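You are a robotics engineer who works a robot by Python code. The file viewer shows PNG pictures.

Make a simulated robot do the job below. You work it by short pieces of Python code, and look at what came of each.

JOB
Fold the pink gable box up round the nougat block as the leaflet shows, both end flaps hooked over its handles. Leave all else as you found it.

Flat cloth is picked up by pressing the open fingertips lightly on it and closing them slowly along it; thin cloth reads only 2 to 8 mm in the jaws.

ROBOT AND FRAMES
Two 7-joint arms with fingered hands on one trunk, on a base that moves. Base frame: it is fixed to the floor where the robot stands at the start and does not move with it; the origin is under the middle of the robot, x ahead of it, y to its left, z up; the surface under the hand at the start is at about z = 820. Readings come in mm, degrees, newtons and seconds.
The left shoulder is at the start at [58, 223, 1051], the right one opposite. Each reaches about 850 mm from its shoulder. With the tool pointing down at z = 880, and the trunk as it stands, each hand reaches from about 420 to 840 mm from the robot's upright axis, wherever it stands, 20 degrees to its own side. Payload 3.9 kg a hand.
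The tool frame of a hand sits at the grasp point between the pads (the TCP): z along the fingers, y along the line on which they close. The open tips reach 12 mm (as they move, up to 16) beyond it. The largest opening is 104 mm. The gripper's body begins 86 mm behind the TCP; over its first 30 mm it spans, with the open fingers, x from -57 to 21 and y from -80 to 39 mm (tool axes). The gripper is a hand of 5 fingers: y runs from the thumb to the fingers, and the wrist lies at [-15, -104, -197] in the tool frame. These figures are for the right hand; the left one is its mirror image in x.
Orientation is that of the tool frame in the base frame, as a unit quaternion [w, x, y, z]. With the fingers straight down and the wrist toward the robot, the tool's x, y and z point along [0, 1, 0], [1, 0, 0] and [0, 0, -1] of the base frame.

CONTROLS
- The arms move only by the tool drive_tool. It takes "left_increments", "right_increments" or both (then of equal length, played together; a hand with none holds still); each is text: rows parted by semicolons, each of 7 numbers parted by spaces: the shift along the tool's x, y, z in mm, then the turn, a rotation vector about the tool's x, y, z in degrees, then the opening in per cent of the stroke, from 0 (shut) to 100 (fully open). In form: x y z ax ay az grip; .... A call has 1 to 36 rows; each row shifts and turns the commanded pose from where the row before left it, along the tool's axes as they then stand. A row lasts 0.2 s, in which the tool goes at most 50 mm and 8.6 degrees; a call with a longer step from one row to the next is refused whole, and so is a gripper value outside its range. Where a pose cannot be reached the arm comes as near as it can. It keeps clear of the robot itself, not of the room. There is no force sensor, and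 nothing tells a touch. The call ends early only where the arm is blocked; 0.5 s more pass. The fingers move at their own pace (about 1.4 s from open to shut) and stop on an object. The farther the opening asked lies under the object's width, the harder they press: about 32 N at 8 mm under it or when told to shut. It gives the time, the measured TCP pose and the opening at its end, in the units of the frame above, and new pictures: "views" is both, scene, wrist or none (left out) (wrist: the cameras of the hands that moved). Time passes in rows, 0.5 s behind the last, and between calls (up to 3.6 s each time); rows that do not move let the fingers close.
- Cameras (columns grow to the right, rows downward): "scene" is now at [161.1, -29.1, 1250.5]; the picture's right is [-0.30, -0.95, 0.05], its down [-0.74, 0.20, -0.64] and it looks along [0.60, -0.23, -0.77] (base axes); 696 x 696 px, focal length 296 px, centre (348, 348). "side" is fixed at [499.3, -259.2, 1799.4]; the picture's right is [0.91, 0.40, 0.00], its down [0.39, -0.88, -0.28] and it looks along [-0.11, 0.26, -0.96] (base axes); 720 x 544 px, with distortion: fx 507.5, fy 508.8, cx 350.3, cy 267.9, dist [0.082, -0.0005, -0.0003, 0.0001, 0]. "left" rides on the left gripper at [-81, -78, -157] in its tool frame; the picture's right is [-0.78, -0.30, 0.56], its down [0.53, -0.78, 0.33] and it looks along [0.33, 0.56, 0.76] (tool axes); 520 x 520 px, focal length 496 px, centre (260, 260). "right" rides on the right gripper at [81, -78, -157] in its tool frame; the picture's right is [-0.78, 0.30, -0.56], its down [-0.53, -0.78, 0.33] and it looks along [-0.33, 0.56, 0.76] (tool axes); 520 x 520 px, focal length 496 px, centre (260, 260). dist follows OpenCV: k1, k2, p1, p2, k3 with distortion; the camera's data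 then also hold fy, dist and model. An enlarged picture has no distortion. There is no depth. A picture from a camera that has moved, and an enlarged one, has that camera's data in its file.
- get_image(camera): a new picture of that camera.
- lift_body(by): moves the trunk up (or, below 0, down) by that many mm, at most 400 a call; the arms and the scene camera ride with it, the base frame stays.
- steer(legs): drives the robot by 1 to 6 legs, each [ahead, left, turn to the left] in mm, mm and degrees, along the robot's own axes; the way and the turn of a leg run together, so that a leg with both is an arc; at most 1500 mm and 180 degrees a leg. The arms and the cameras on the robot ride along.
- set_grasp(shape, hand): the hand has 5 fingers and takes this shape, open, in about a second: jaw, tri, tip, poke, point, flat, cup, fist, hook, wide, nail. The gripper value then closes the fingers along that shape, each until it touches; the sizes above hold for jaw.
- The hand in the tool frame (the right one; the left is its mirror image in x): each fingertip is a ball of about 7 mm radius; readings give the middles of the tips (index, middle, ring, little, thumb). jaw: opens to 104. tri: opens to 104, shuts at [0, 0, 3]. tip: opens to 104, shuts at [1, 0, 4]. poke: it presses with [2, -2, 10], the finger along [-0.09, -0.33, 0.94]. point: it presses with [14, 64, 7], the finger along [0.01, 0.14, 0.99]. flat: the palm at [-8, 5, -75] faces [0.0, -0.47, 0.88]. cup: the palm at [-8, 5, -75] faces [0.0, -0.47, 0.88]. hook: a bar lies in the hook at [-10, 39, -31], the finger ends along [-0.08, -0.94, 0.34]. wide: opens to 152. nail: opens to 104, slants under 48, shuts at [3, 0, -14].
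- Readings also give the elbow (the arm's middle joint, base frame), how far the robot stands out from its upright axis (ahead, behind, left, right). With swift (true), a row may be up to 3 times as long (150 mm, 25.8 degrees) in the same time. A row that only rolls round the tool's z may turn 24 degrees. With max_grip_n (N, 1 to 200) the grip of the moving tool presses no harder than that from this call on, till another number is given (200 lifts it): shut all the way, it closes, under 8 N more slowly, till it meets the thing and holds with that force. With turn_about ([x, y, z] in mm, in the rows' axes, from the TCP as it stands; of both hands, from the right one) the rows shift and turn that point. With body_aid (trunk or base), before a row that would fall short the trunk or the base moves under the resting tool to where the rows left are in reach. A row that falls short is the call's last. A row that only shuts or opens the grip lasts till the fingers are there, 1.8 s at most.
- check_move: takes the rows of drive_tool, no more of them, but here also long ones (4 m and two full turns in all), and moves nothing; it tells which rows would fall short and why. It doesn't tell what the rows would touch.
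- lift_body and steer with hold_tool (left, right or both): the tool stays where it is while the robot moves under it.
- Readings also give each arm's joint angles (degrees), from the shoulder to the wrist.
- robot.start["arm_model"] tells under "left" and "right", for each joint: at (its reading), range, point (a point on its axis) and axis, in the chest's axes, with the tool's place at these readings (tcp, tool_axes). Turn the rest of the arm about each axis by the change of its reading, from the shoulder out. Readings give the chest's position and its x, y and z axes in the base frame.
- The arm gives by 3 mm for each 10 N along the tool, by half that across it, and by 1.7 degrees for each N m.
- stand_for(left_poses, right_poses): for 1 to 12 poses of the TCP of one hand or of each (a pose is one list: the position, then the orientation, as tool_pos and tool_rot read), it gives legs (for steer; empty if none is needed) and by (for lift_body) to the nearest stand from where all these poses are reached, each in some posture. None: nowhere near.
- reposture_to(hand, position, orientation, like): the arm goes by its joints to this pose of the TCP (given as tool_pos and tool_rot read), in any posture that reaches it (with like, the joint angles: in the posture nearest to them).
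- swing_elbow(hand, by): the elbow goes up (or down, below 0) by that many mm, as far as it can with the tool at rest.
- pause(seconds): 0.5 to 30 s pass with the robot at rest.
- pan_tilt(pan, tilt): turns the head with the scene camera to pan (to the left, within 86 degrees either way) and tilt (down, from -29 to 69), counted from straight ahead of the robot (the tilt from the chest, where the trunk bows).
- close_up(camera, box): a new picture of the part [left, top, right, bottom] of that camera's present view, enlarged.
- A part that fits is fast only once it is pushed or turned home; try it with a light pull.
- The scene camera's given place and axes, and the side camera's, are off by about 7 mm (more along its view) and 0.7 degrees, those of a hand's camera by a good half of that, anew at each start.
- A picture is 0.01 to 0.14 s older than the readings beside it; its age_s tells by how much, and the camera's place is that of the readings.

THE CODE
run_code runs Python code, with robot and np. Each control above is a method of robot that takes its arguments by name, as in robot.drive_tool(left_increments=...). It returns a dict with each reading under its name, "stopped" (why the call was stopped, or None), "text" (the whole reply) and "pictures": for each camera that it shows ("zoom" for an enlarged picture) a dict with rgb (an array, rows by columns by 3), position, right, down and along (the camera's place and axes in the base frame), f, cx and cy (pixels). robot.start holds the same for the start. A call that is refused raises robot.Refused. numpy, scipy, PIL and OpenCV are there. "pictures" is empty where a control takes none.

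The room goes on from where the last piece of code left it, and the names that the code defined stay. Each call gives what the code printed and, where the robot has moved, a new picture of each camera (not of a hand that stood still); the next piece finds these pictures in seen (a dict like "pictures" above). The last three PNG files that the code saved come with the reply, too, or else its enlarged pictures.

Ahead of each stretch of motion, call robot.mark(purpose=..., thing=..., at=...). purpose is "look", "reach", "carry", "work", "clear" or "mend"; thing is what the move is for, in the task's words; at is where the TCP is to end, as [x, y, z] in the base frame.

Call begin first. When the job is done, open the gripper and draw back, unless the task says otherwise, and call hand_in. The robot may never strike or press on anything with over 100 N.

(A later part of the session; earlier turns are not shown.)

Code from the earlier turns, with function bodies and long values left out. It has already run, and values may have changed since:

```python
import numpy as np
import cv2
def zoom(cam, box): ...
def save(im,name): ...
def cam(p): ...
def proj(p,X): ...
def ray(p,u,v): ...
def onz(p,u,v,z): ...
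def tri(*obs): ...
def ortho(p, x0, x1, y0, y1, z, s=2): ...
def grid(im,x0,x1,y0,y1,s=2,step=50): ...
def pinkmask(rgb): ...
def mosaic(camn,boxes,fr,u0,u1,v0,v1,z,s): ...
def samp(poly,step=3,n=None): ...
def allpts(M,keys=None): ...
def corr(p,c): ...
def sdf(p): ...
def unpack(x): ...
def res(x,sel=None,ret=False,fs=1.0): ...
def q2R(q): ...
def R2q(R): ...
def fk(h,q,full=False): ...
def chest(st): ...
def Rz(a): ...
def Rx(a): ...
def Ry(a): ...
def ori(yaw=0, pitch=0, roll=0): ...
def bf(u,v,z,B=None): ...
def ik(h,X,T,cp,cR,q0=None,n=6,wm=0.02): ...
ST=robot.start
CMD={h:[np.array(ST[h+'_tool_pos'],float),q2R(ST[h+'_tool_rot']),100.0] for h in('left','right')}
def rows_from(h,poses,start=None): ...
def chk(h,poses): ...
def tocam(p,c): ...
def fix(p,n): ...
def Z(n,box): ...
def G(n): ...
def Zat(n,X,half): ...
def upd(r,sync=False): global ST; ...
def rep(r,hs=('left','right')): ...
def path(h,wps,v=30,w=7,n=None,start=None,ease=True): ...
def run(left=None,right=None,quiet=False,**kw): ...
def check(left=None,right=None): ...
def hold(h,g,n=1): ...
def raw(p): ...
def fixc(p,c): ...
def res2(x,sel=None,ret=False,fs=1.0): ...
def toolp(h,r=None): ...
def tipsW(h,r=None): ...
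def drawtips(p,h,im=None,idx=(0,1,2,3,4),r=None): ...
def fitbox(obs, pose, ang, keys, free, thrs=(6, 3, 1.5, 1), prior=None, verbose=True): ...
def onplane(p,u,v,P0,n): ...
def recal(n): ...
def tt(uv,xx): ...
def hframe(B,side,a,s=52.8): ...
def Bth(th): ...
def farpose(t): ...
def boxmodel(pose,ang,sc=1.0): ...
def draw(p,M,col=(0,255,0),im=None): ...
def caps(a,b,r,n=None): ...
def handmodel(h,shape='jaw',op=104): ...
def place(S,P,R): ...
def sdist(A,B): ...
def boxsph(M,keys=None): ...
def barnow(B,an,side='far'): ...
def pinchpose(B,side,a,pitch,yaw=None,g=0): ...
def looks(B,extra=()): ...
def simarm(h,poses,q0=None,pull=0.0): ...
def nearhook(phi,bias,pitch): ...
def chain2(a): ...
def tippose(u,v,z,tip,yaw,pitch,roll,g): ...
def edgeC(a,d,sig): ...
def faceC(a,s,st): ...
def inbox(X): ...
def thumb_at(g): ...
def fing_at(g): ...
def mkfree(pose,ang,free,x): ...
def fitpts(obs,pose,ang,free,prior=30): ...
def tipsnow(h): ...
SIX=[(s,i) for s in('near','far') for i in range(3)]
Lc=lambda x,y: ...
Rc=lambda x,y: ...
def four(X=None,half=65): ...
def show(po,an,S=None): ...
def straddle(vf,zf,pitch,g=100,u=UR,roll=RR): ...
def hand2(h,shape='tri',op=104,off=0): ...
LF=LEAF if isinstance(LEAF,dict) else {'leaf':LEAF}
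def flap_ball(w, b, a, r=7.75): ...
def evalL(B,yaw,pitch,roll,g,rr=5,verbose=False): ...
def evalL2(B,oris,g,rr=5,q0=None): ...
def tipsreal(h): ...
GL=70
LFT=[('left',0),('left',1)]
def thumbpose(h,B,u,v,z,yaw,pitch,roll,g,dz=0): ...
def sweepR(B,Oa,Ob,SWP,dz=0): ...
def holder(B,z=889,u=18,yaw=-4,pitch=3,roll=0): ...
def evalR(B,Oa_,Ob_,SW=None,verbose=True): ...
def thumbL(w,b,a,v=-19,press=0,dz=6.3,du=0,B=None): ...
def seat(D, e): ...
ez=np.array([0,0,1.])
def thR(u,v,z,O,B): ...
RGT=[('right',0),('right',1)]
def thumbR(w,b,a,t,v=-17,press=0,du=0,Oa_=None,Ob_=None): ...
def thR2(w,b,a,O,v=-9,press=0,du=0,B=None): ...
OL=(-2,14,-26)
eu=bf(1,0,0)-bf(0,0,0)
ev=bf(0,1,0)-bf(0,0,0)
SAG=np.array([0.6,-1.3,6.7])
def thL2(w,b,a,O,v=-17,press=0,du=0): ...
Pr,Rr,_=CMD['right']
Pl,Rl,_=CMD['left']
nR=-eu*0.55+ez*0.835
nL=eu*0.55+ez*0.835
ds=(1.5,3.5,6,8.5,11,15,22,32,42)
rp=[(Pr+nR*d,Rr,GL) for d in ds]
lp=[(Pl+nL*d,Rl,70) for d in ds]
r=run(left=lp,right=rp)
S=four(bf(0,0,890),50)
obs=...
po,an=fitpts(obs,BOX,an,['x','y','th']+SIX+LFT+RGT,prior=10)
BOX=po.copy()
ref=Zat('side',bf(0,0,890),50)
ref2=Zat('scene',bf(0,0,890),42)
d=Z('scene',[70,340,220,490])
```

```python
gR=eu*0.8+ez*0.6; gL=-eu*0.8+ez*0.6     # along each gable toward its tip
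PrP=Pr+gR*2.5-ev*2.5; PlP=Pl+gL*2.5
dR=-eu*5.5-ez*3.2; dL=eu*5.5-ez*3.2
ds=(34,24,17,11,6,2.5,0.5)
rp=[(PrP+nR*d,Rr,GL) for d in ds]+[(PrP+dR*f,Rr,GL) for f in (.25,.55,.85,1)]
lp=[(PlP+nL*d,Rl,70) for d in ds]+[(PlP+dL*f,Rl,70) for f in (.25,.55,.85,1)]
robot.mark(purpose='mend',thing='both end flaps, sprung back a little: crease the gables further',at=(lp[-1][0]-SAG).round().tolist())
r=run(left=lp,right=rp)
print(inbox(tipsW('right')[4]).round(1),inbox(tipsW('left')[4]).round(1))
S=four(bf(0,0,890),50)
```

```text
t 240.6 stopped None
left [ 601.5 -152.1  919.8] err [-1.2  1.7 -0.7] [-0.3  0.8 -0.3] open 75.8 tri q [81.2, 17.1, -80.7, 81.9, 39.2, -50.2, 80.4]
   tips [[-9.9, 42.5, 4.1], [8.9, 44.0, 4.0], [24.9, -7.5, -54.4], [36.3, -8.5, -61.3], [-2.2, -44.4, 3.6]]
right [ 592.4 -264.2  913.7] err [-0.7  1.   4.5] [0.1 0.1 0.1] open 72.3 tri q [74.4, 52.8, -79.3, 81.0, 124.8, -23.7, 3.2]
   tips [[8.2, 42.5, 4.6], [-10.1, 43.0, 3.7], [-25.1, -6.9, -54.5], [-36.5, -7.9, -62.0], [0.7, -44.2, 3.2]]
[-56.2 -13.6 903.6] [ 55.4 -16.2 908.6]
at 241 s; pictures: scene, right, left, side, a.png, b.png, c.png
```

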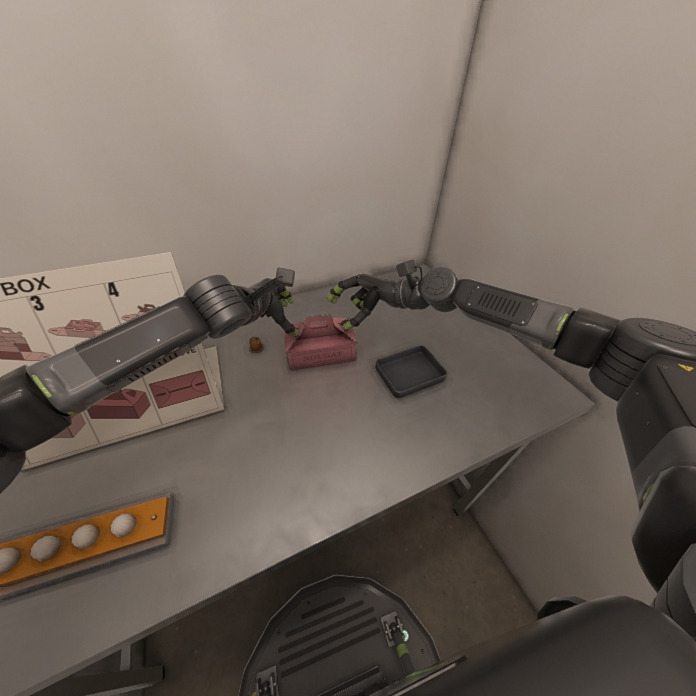

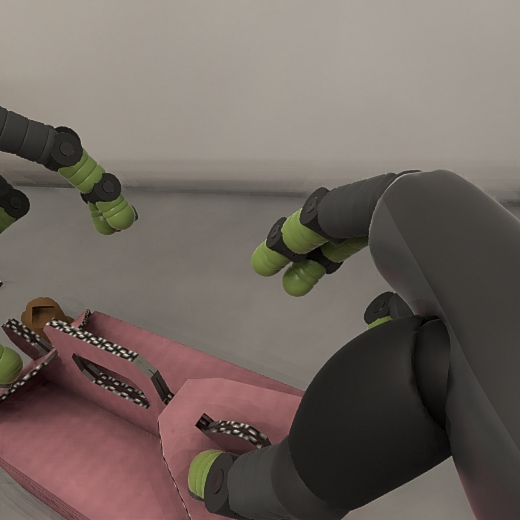

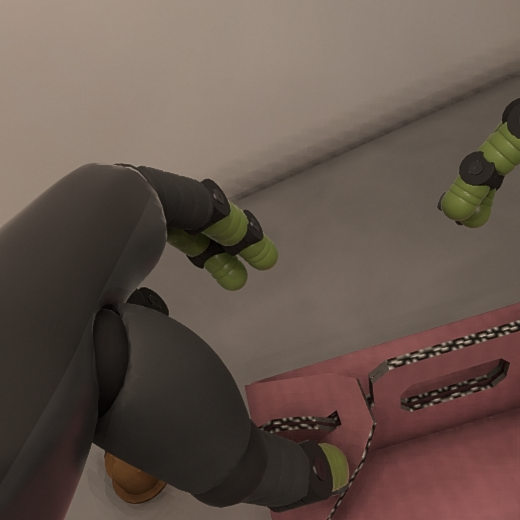

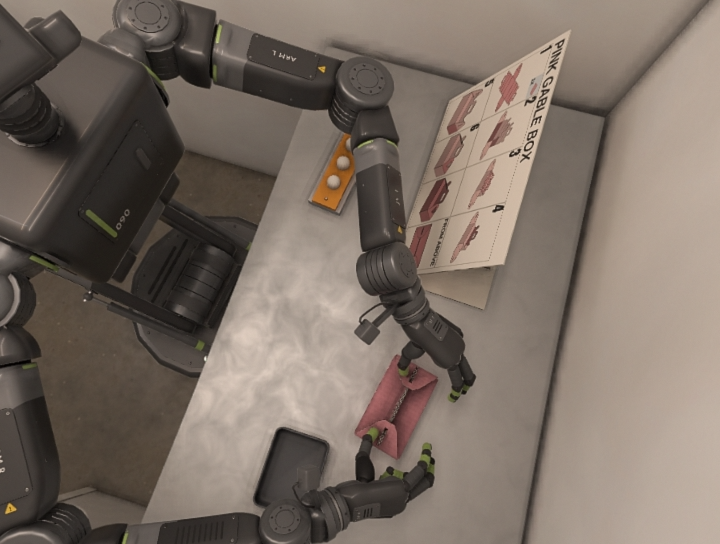

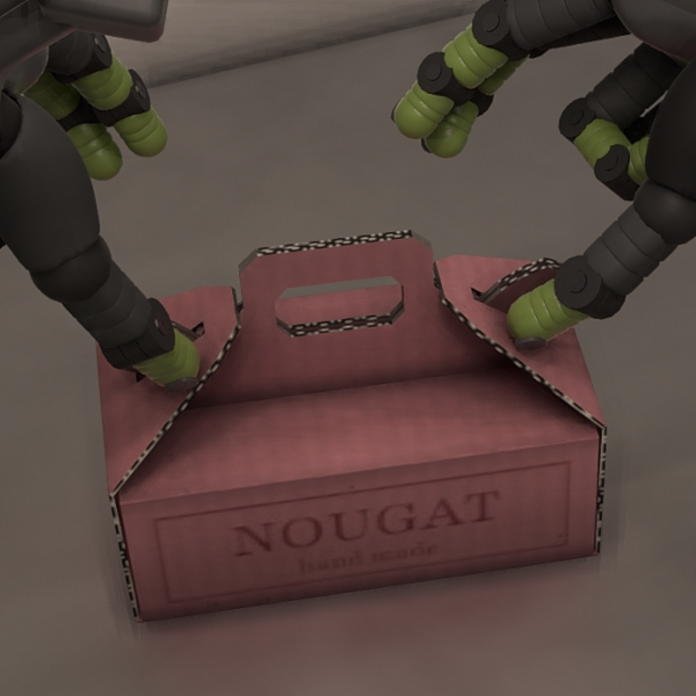

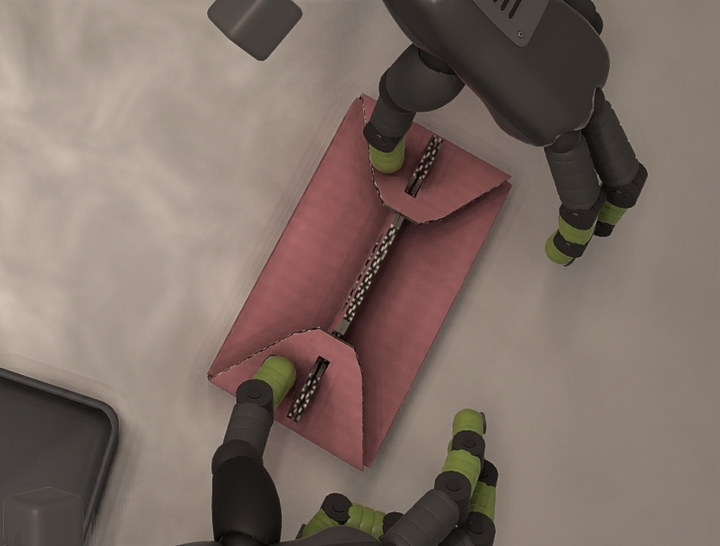

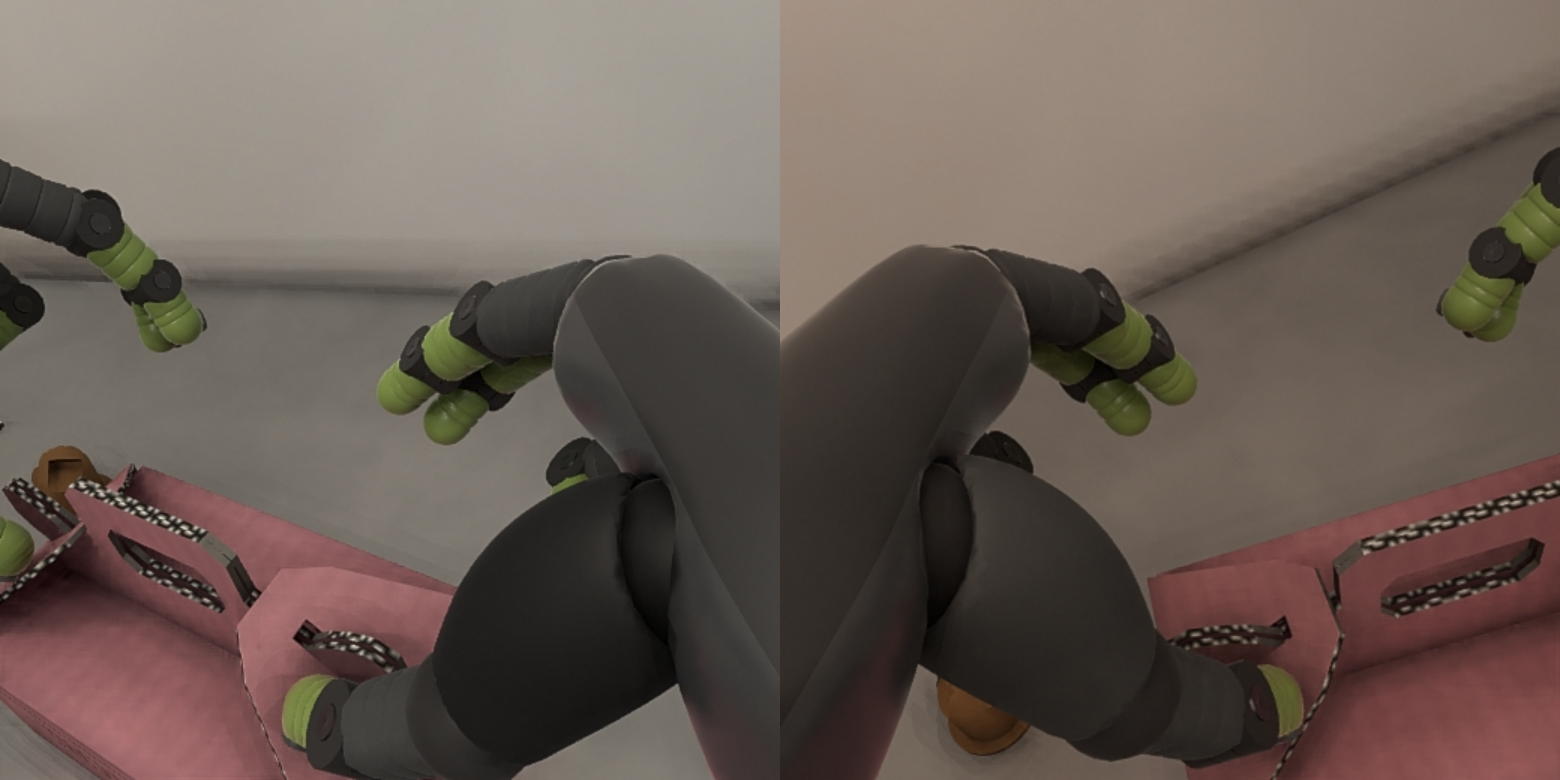

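```python
Pr2=CMD['right'][0].copy(); Pl2=CMD['left'][0].copy()
d2R=-eu*5.5-ez*5; d2L=eu*5.5-ez*4.5
rp=[(Pr2+d2R*f,Rr,GL) for f in (.25,.55,.85,1)]; lp=[(Pl2+d2L*f,Rl,70) for f in (.25,.55,.85,1)]
robot.mark(purpose='work',thing='both end flaps: crease the gables further',at=(lp[-1][0]-SAG).round().tolist())
r=run(left=lp,right=rp)
print(inbox(tipsW('right')[4]).round(1),inbox(tipsW('left')[4]).round(1))
S=four(bf(0,0,890),50)
```

```text
t 242.0 stopped None
left [ 602.  -144.9  914.1] err [-1.3  3.4 -1.9] [-0.   0.7 -0.1] open 73.6 tri q [80.6, 17.9, -80.7, 82.3, 38.7, -49.7, 80.2]
   tips [[-9.9, 42.5, 4.1], [8.9, 44.0, 4.0], [24.9, -7.5, -54.4], [36.3, -8.5, -61.3], [1.9, -43.3, 2.4]]
right [ 592.9 -269.5  910.2] err [0.3 1.2 6. ] [0.1 0.1 0.1] open 73.9 tri q [73.1, 53.0, -77.9, 80.2, 125.7, -24.6, 1.4]
   tips [[8.2, 42.5, 4.6], [-10.1, 43.0, 3.7], [-25.1, -6.9, -54.5], [-36.5, -7.9, -62.0], [-0.6, -45.1, 2.6]]
[-62.8 -13.1 899.4] [ 66.8 -15.5 902.2]
at 242 s; pictures: scene, right, left, side, a.png, b.png, c.png
```

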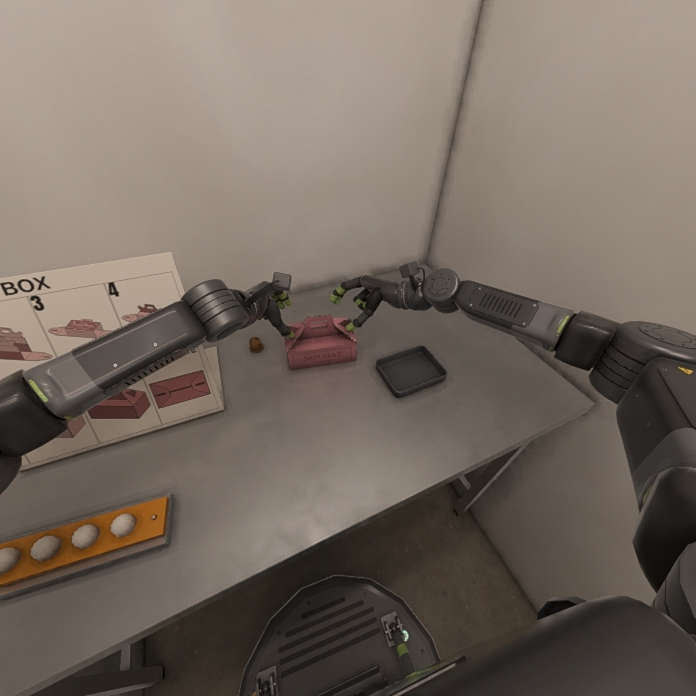

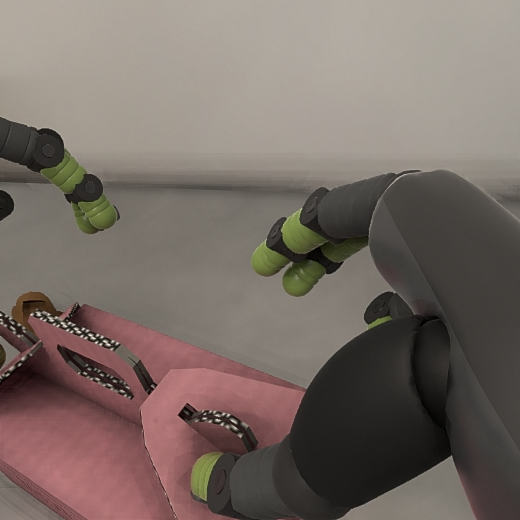

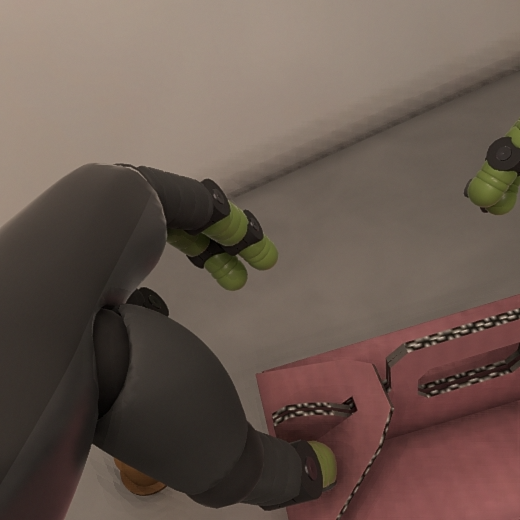

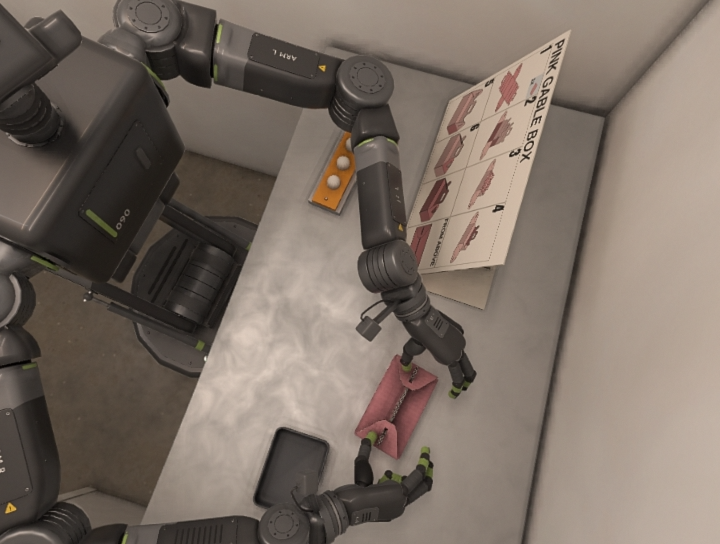

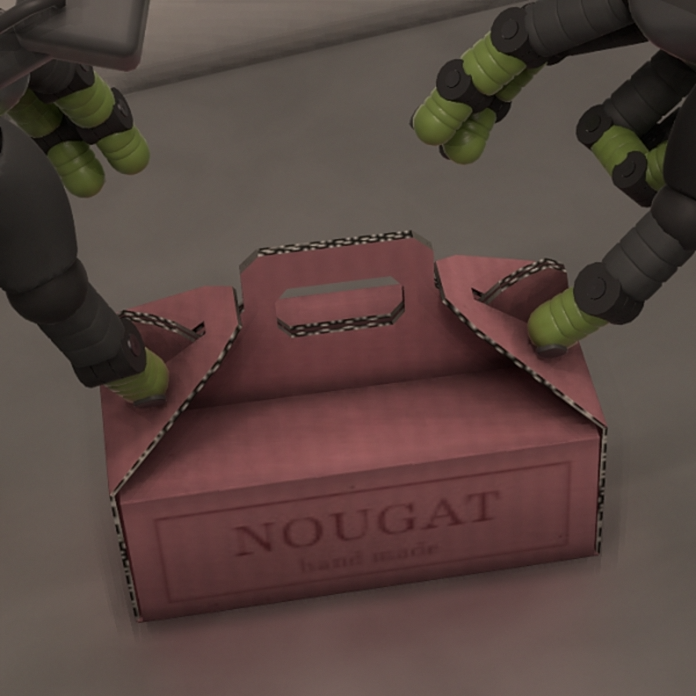

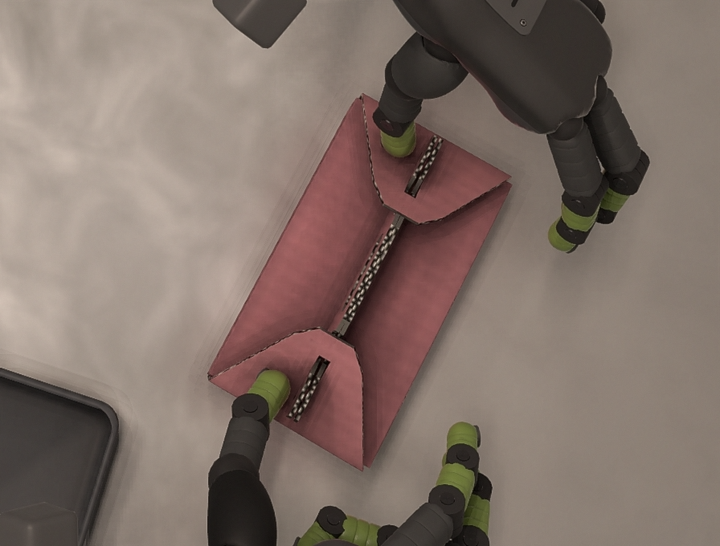

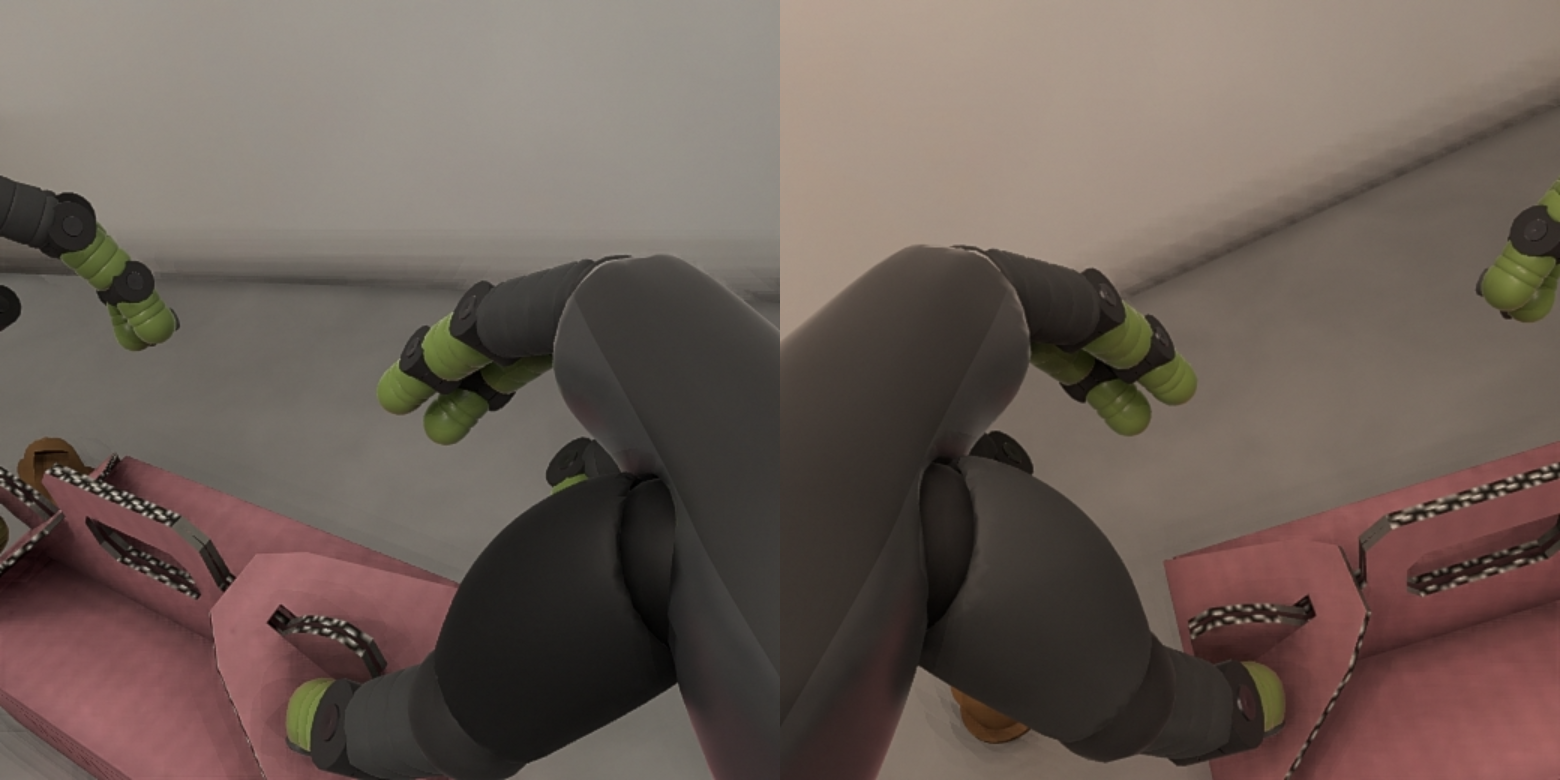

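```python
Pr3=CMD['right'][0].copy(); Pl3=CMD['left'][0].copy()
ds=(1.5,3.5,5.5,7.5,9.5,11.5,14,19,28)
rp=[(Pr3+nR*d,Rr,GL) for d in ds]; lp=[(Pl3+nL*d,Rl,70) for d in ds]
rp+=path('right',[(rp[-1][0]+[-12,-18,45],Rr,80),(np.array([540,-345,1020.]),ori(12,14,30),100)],v=26,w=5,start=rp[-1],n=8)
lp+=path('left',[(lp[-1][0]+[-12,4,45],Rl,80),(np.array([520,-115,1030.]),ori(-8,14,-15),100)],v=26,w=5,start=lp[-1],n=8)
Bs=boxsph(boxmodel(BOX,an))
ql=simarm('left',lp); qr=simarm('right',rp)
for i in range(8,len(lp)):
    HL=place(hand2('left','tri',lp[i][2]*1.04),lp[i][0]-SAG,lp[i][1]); HR=place(hand2('right','tri',rp[i][2]*1.04),*rp[i][:2])
    print(sdist(HL,Bs)[0],sdist(HR,Bs)[0],sdist(HL,HR)[0],sdist(HL,LF)[0],ql[i][1],qr[i][1],qr[i][0])
check(left=lp,right=rp)
```

```text
5.8 2.8 116.4 44.1 [ 311.  231. 1062.] [ 198. -563. 1056.] [ 74.  55. -77.  80. 127. -27.   1.]
11.8 11.1 120.5 45.9 [ 312.  233. 1068.] [ 196. -566. 1061.] [ 75.  56. -77.  81. 126. -28.   2.]
29.8 30.9 129.2 48.9 [ 312.  236. 1078.] [ 190. -573. 1072.] [ 78.  58. -77.  82. 126. -29.   4.]
47.1 49.8 138.6 51.6 [ 312.  240. 1086.] [ 183. -579. 1081.] [ 80.  60. -78.  84. 125. -30.   6.]
64.0 67.4 147.9 57.2 [ 313.  241. 1097.] [ 175. -586. 1098.] [ 85.  62. -82.  87. 119. -31.  13.]
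82.6 84.7 158.0 64.4 [ 313.  244. 1107.] [ 167. -592. 1112.] [ 90.  64. -85.  91. 112. -32.  19.]
98.3 101.5 169.1 75.1 [ 312.  247. 1117.] [ 158. -597. 1123.] [ 94.  66. -87.  94. 106. -34.  24.]
102.3 116.9 177.5 83.2 [ 311.  250. 1126.] [ 148. -602. 1130.] [ 97.  68. -89.  97. 100. -36.  28.]
104.7 120.5 175.0 88.5 [ 310.  252. 1130.] [ 143. -604. 1133.] [ 99.  68. -89.  98.  97. -37.  30.]
17 rows: ['every row is in reach']
at 242 s; pictures: scene, side
```

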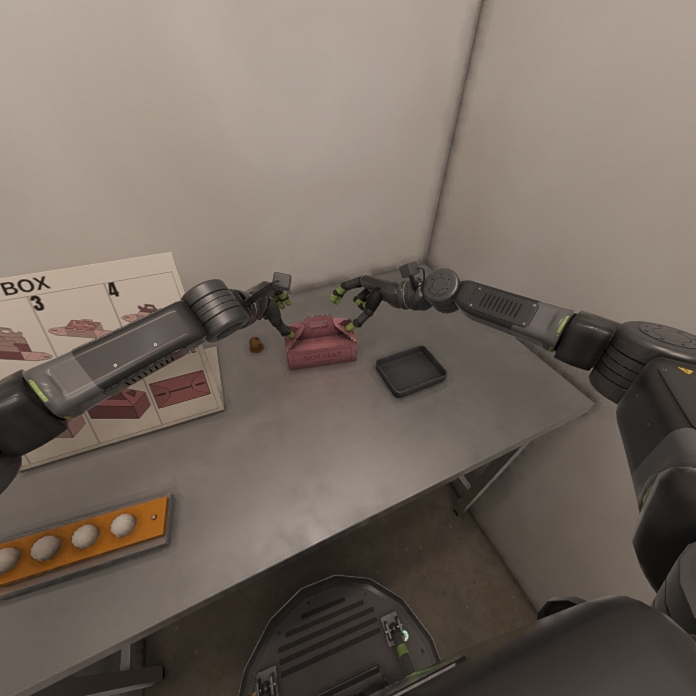

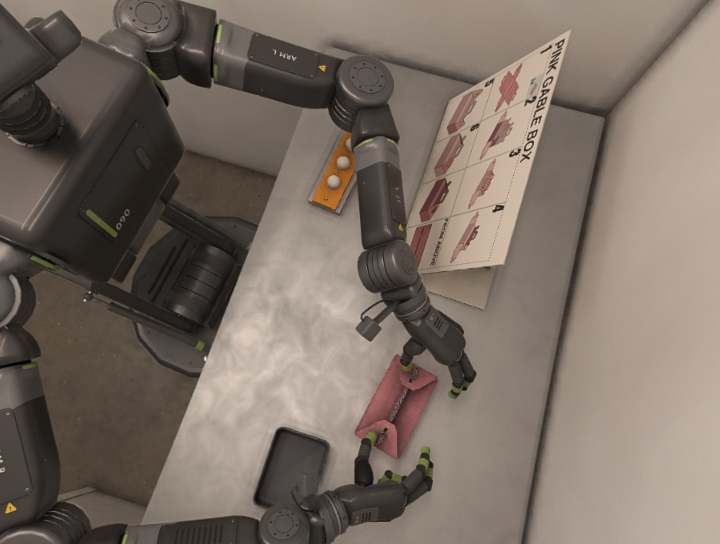

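```python
robot.mark(purpose='clear',thing='finished gable box',at=(lp[-1][0]-SAG).round().tolist())
r=run(left=lp,right=rp)
ref=Zat('side',bf(0,0,890),50); ref2=Zat('scene',bf(0,0,890),42)
save(ref['rgb'],'a.png'); save(ref2['rgb'],'b.png'); print(ST['left_elbow'],ST['right_elbow'])
```

```text
t 246.8 stopped None
left [ 518.9 -115.8 1022.4] err [-1.1 -0.8 -7.6] [ 0.3  0.6 -0.1] open 96.5 tri q [95.7, 23.7, -79.9, 104.6, 47.5, -74.4, 82.6]
   tips [[-8.2, 58.4, 3.0], [7.5, 59.3, 4.3], [24.9, -7.5, -54.4], [36.3, -8.5, -61.3], [0.0, -60.0, 2.0]]
right [ 541.2 -342.  1020.6] err [1.2 3.  0.6] [0.1 0.1 0. ] open 95.9 tri q [100.6, 68.7, -90.6, 99.6, 96.8, -37.3, 32.0]
   tips [[9.0, 59.3, 2.4], [-9.3, 59.2, 3.6], [-25.1, -6.9, -54.5], [-36.5, -7.9, -62.0], [0.5, -58.6, 0.9]]
[312.6, 257.3, 1128.2] [143.7, -606.3, 1136.4]
at 247 s; pictures: scene, right, left, side, a.png, b.png
```

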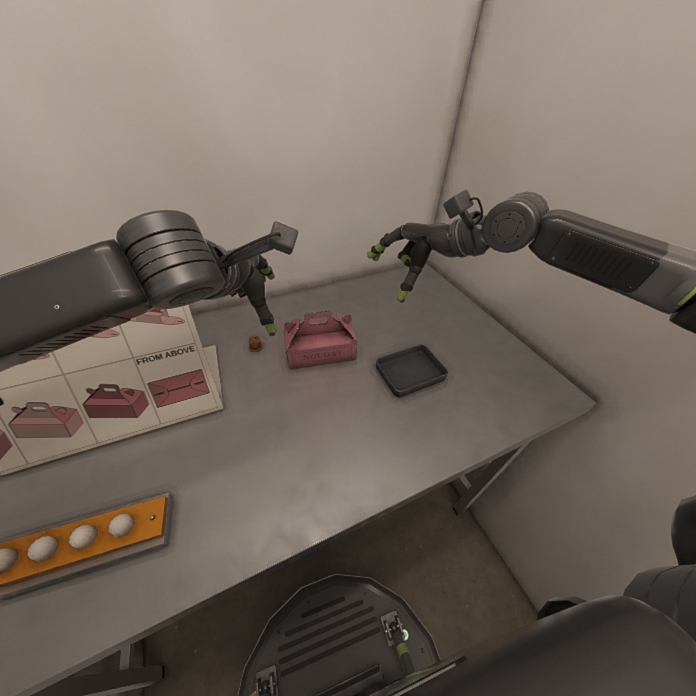

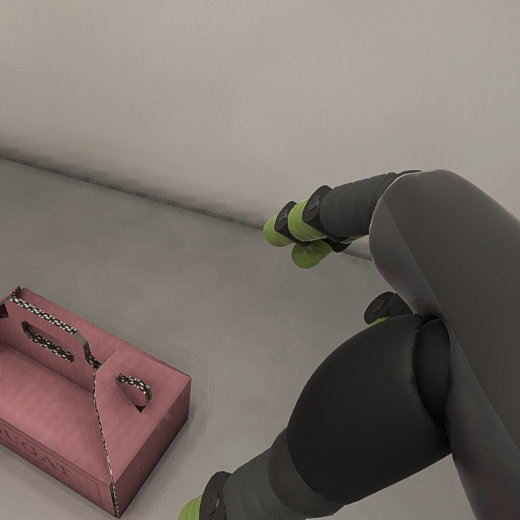

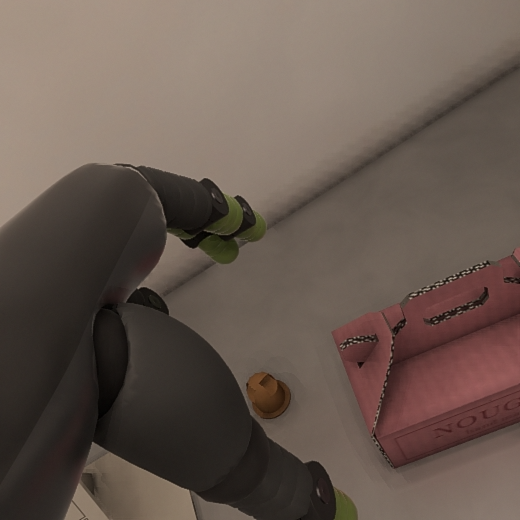

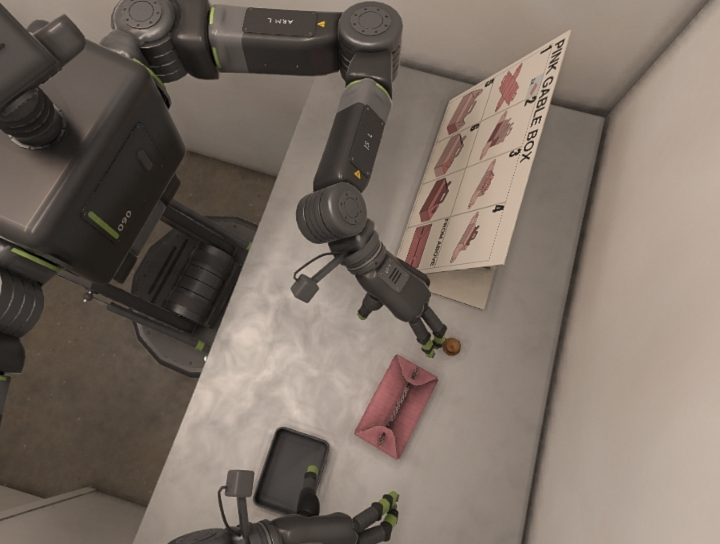

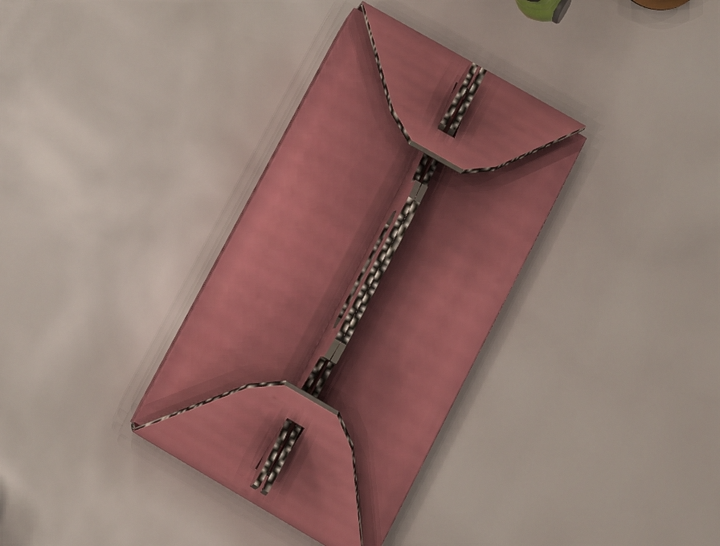

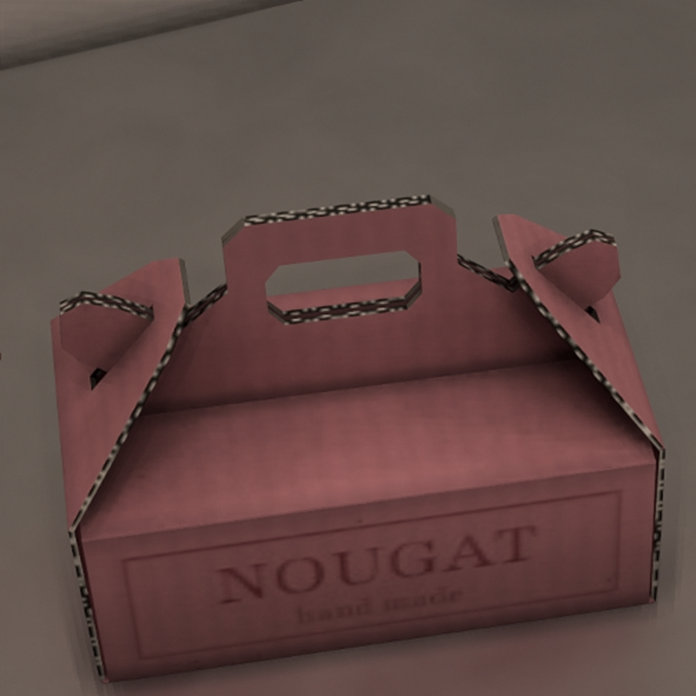

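```python
r=robot.pause(seconds=5); upd(r)
now=Zat('side',bf(0,0,890),50)
def gray(p): return cv2.GaussianBlur(cv2.cvtColor(p['rgb'],cv2.COLOR_RGB2GRAY).astype(np.float32),(0,0),1.2)
A_,B_=gray(ref),gray(now)
for nm,(x,y) in {'left tip':(436,157),'right tip':(313,397),'handle':(378,268)}.items():
    print(nm,np.round(cv2.phaseCorrelate(A_[y-32:y+32,x-32:x+32].copy(),B_[y-32:y+32,x-32:x+32].copy(),cv2.createHanningWindow((64,64),cv2.CV_32F))[0],2))
for nm,uv in (('left',(436,157)),('right',(313,397))):
    ph=40
    for _ in range(5):
        X=inbox(onz(now,*uv,880.3+56.3*np.cos(np.radians(ph)))); ph=np.degrees(np.arcsin((77.2-abs(X[0]))/56.3))
    print(nm,'gable',round(ph,1),X.round(1))
s0=robot.start['pictures']['side']['rgb']; s1=G('side')['rgb']
save(np.hstack([s0,s1]),'a.png'); save(cv2.resize(cv2.addWeighted(s0,.5,s1,.5,0),None,fx=1.7,fy=1.7),'b.png'); save(now['rgb'],'c.png')
```

```text
left tip [-0.03  0.01]
right tip [0.   0.01]
handle [-0.03  0.01]
left gable 40.1 [ 41.    1.  923.4]
right gable 41.1 [-40.2   1.8 922.7]
at 254 s; pictures: scene, side, a.png, b.png, c.png
```

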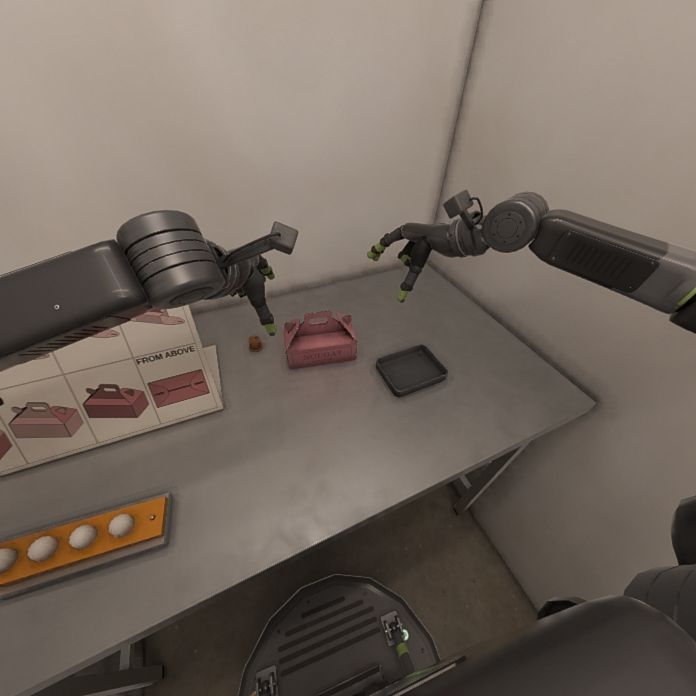

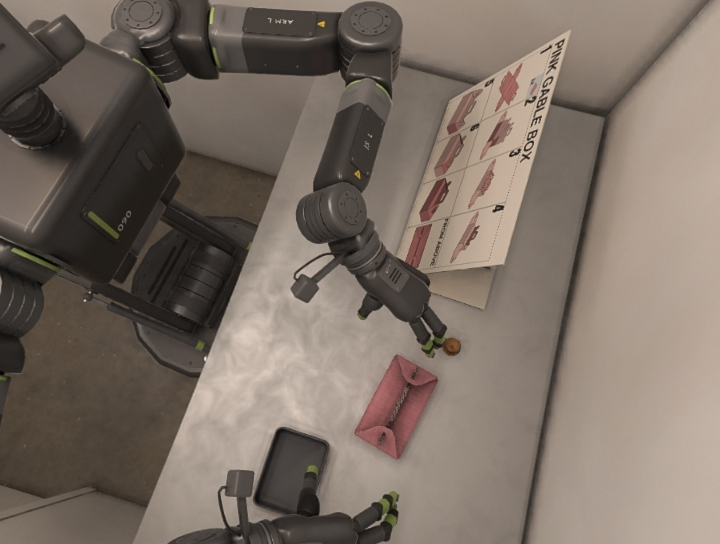

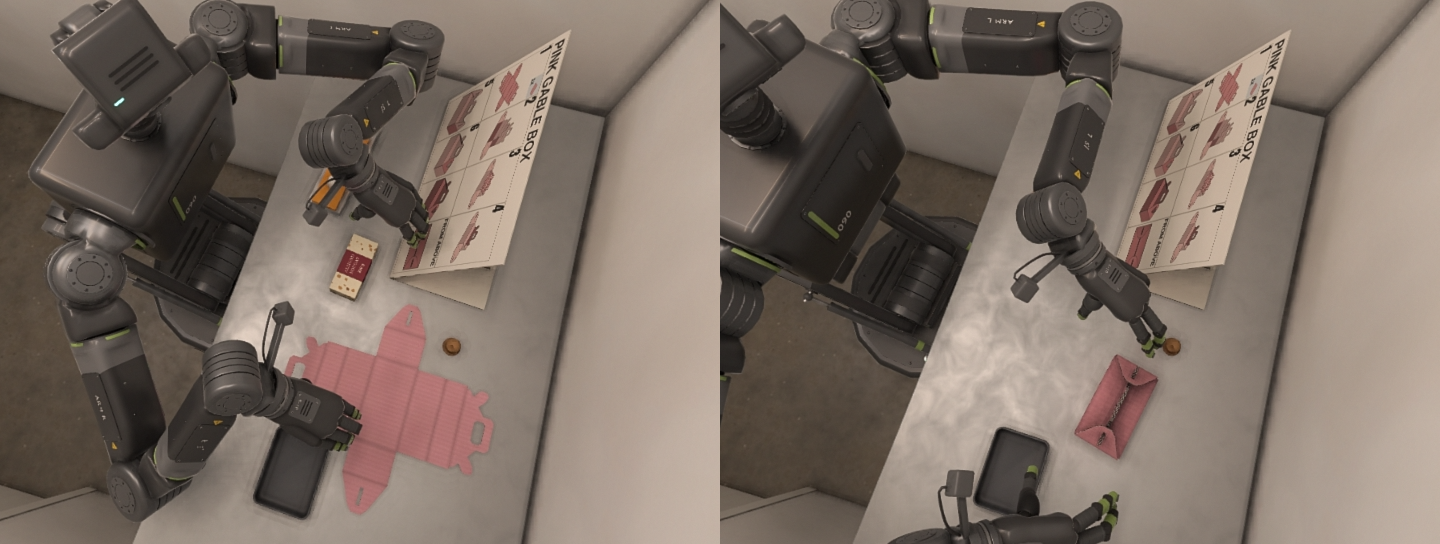

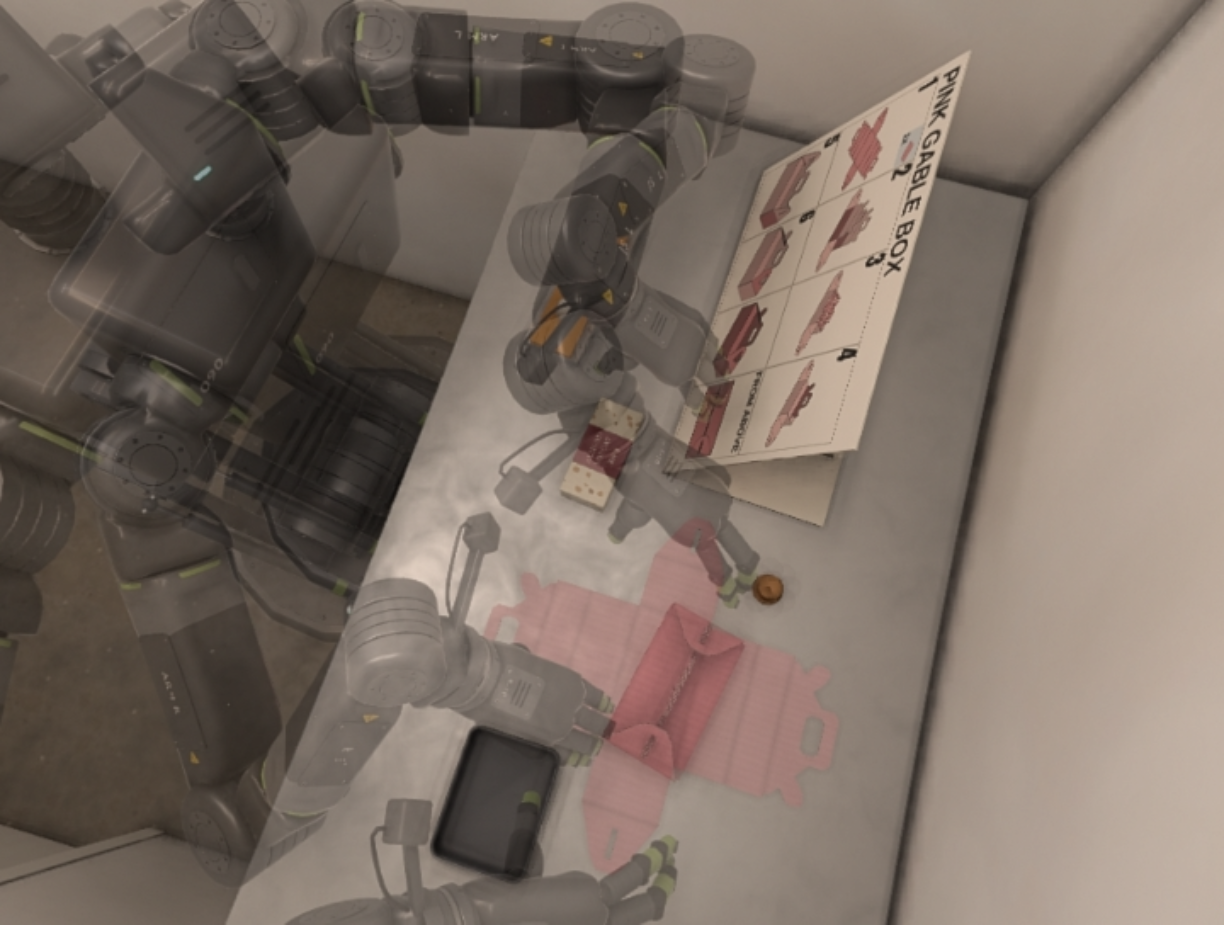

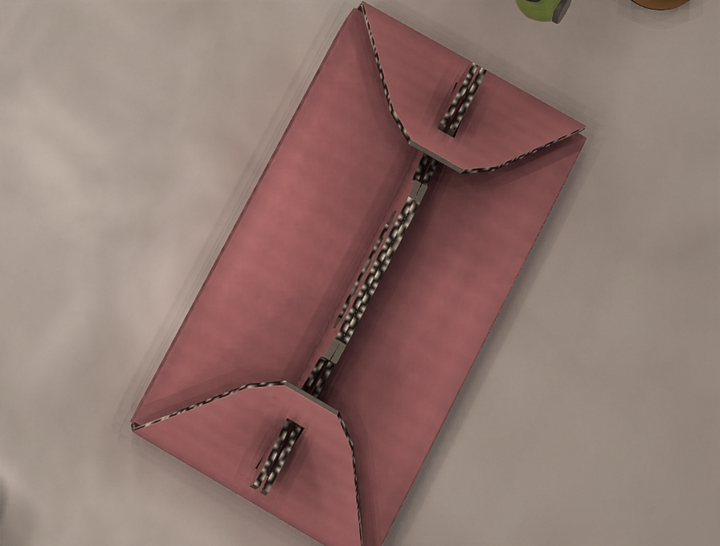

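Request:
hand_in()

```text
Handed in.
```

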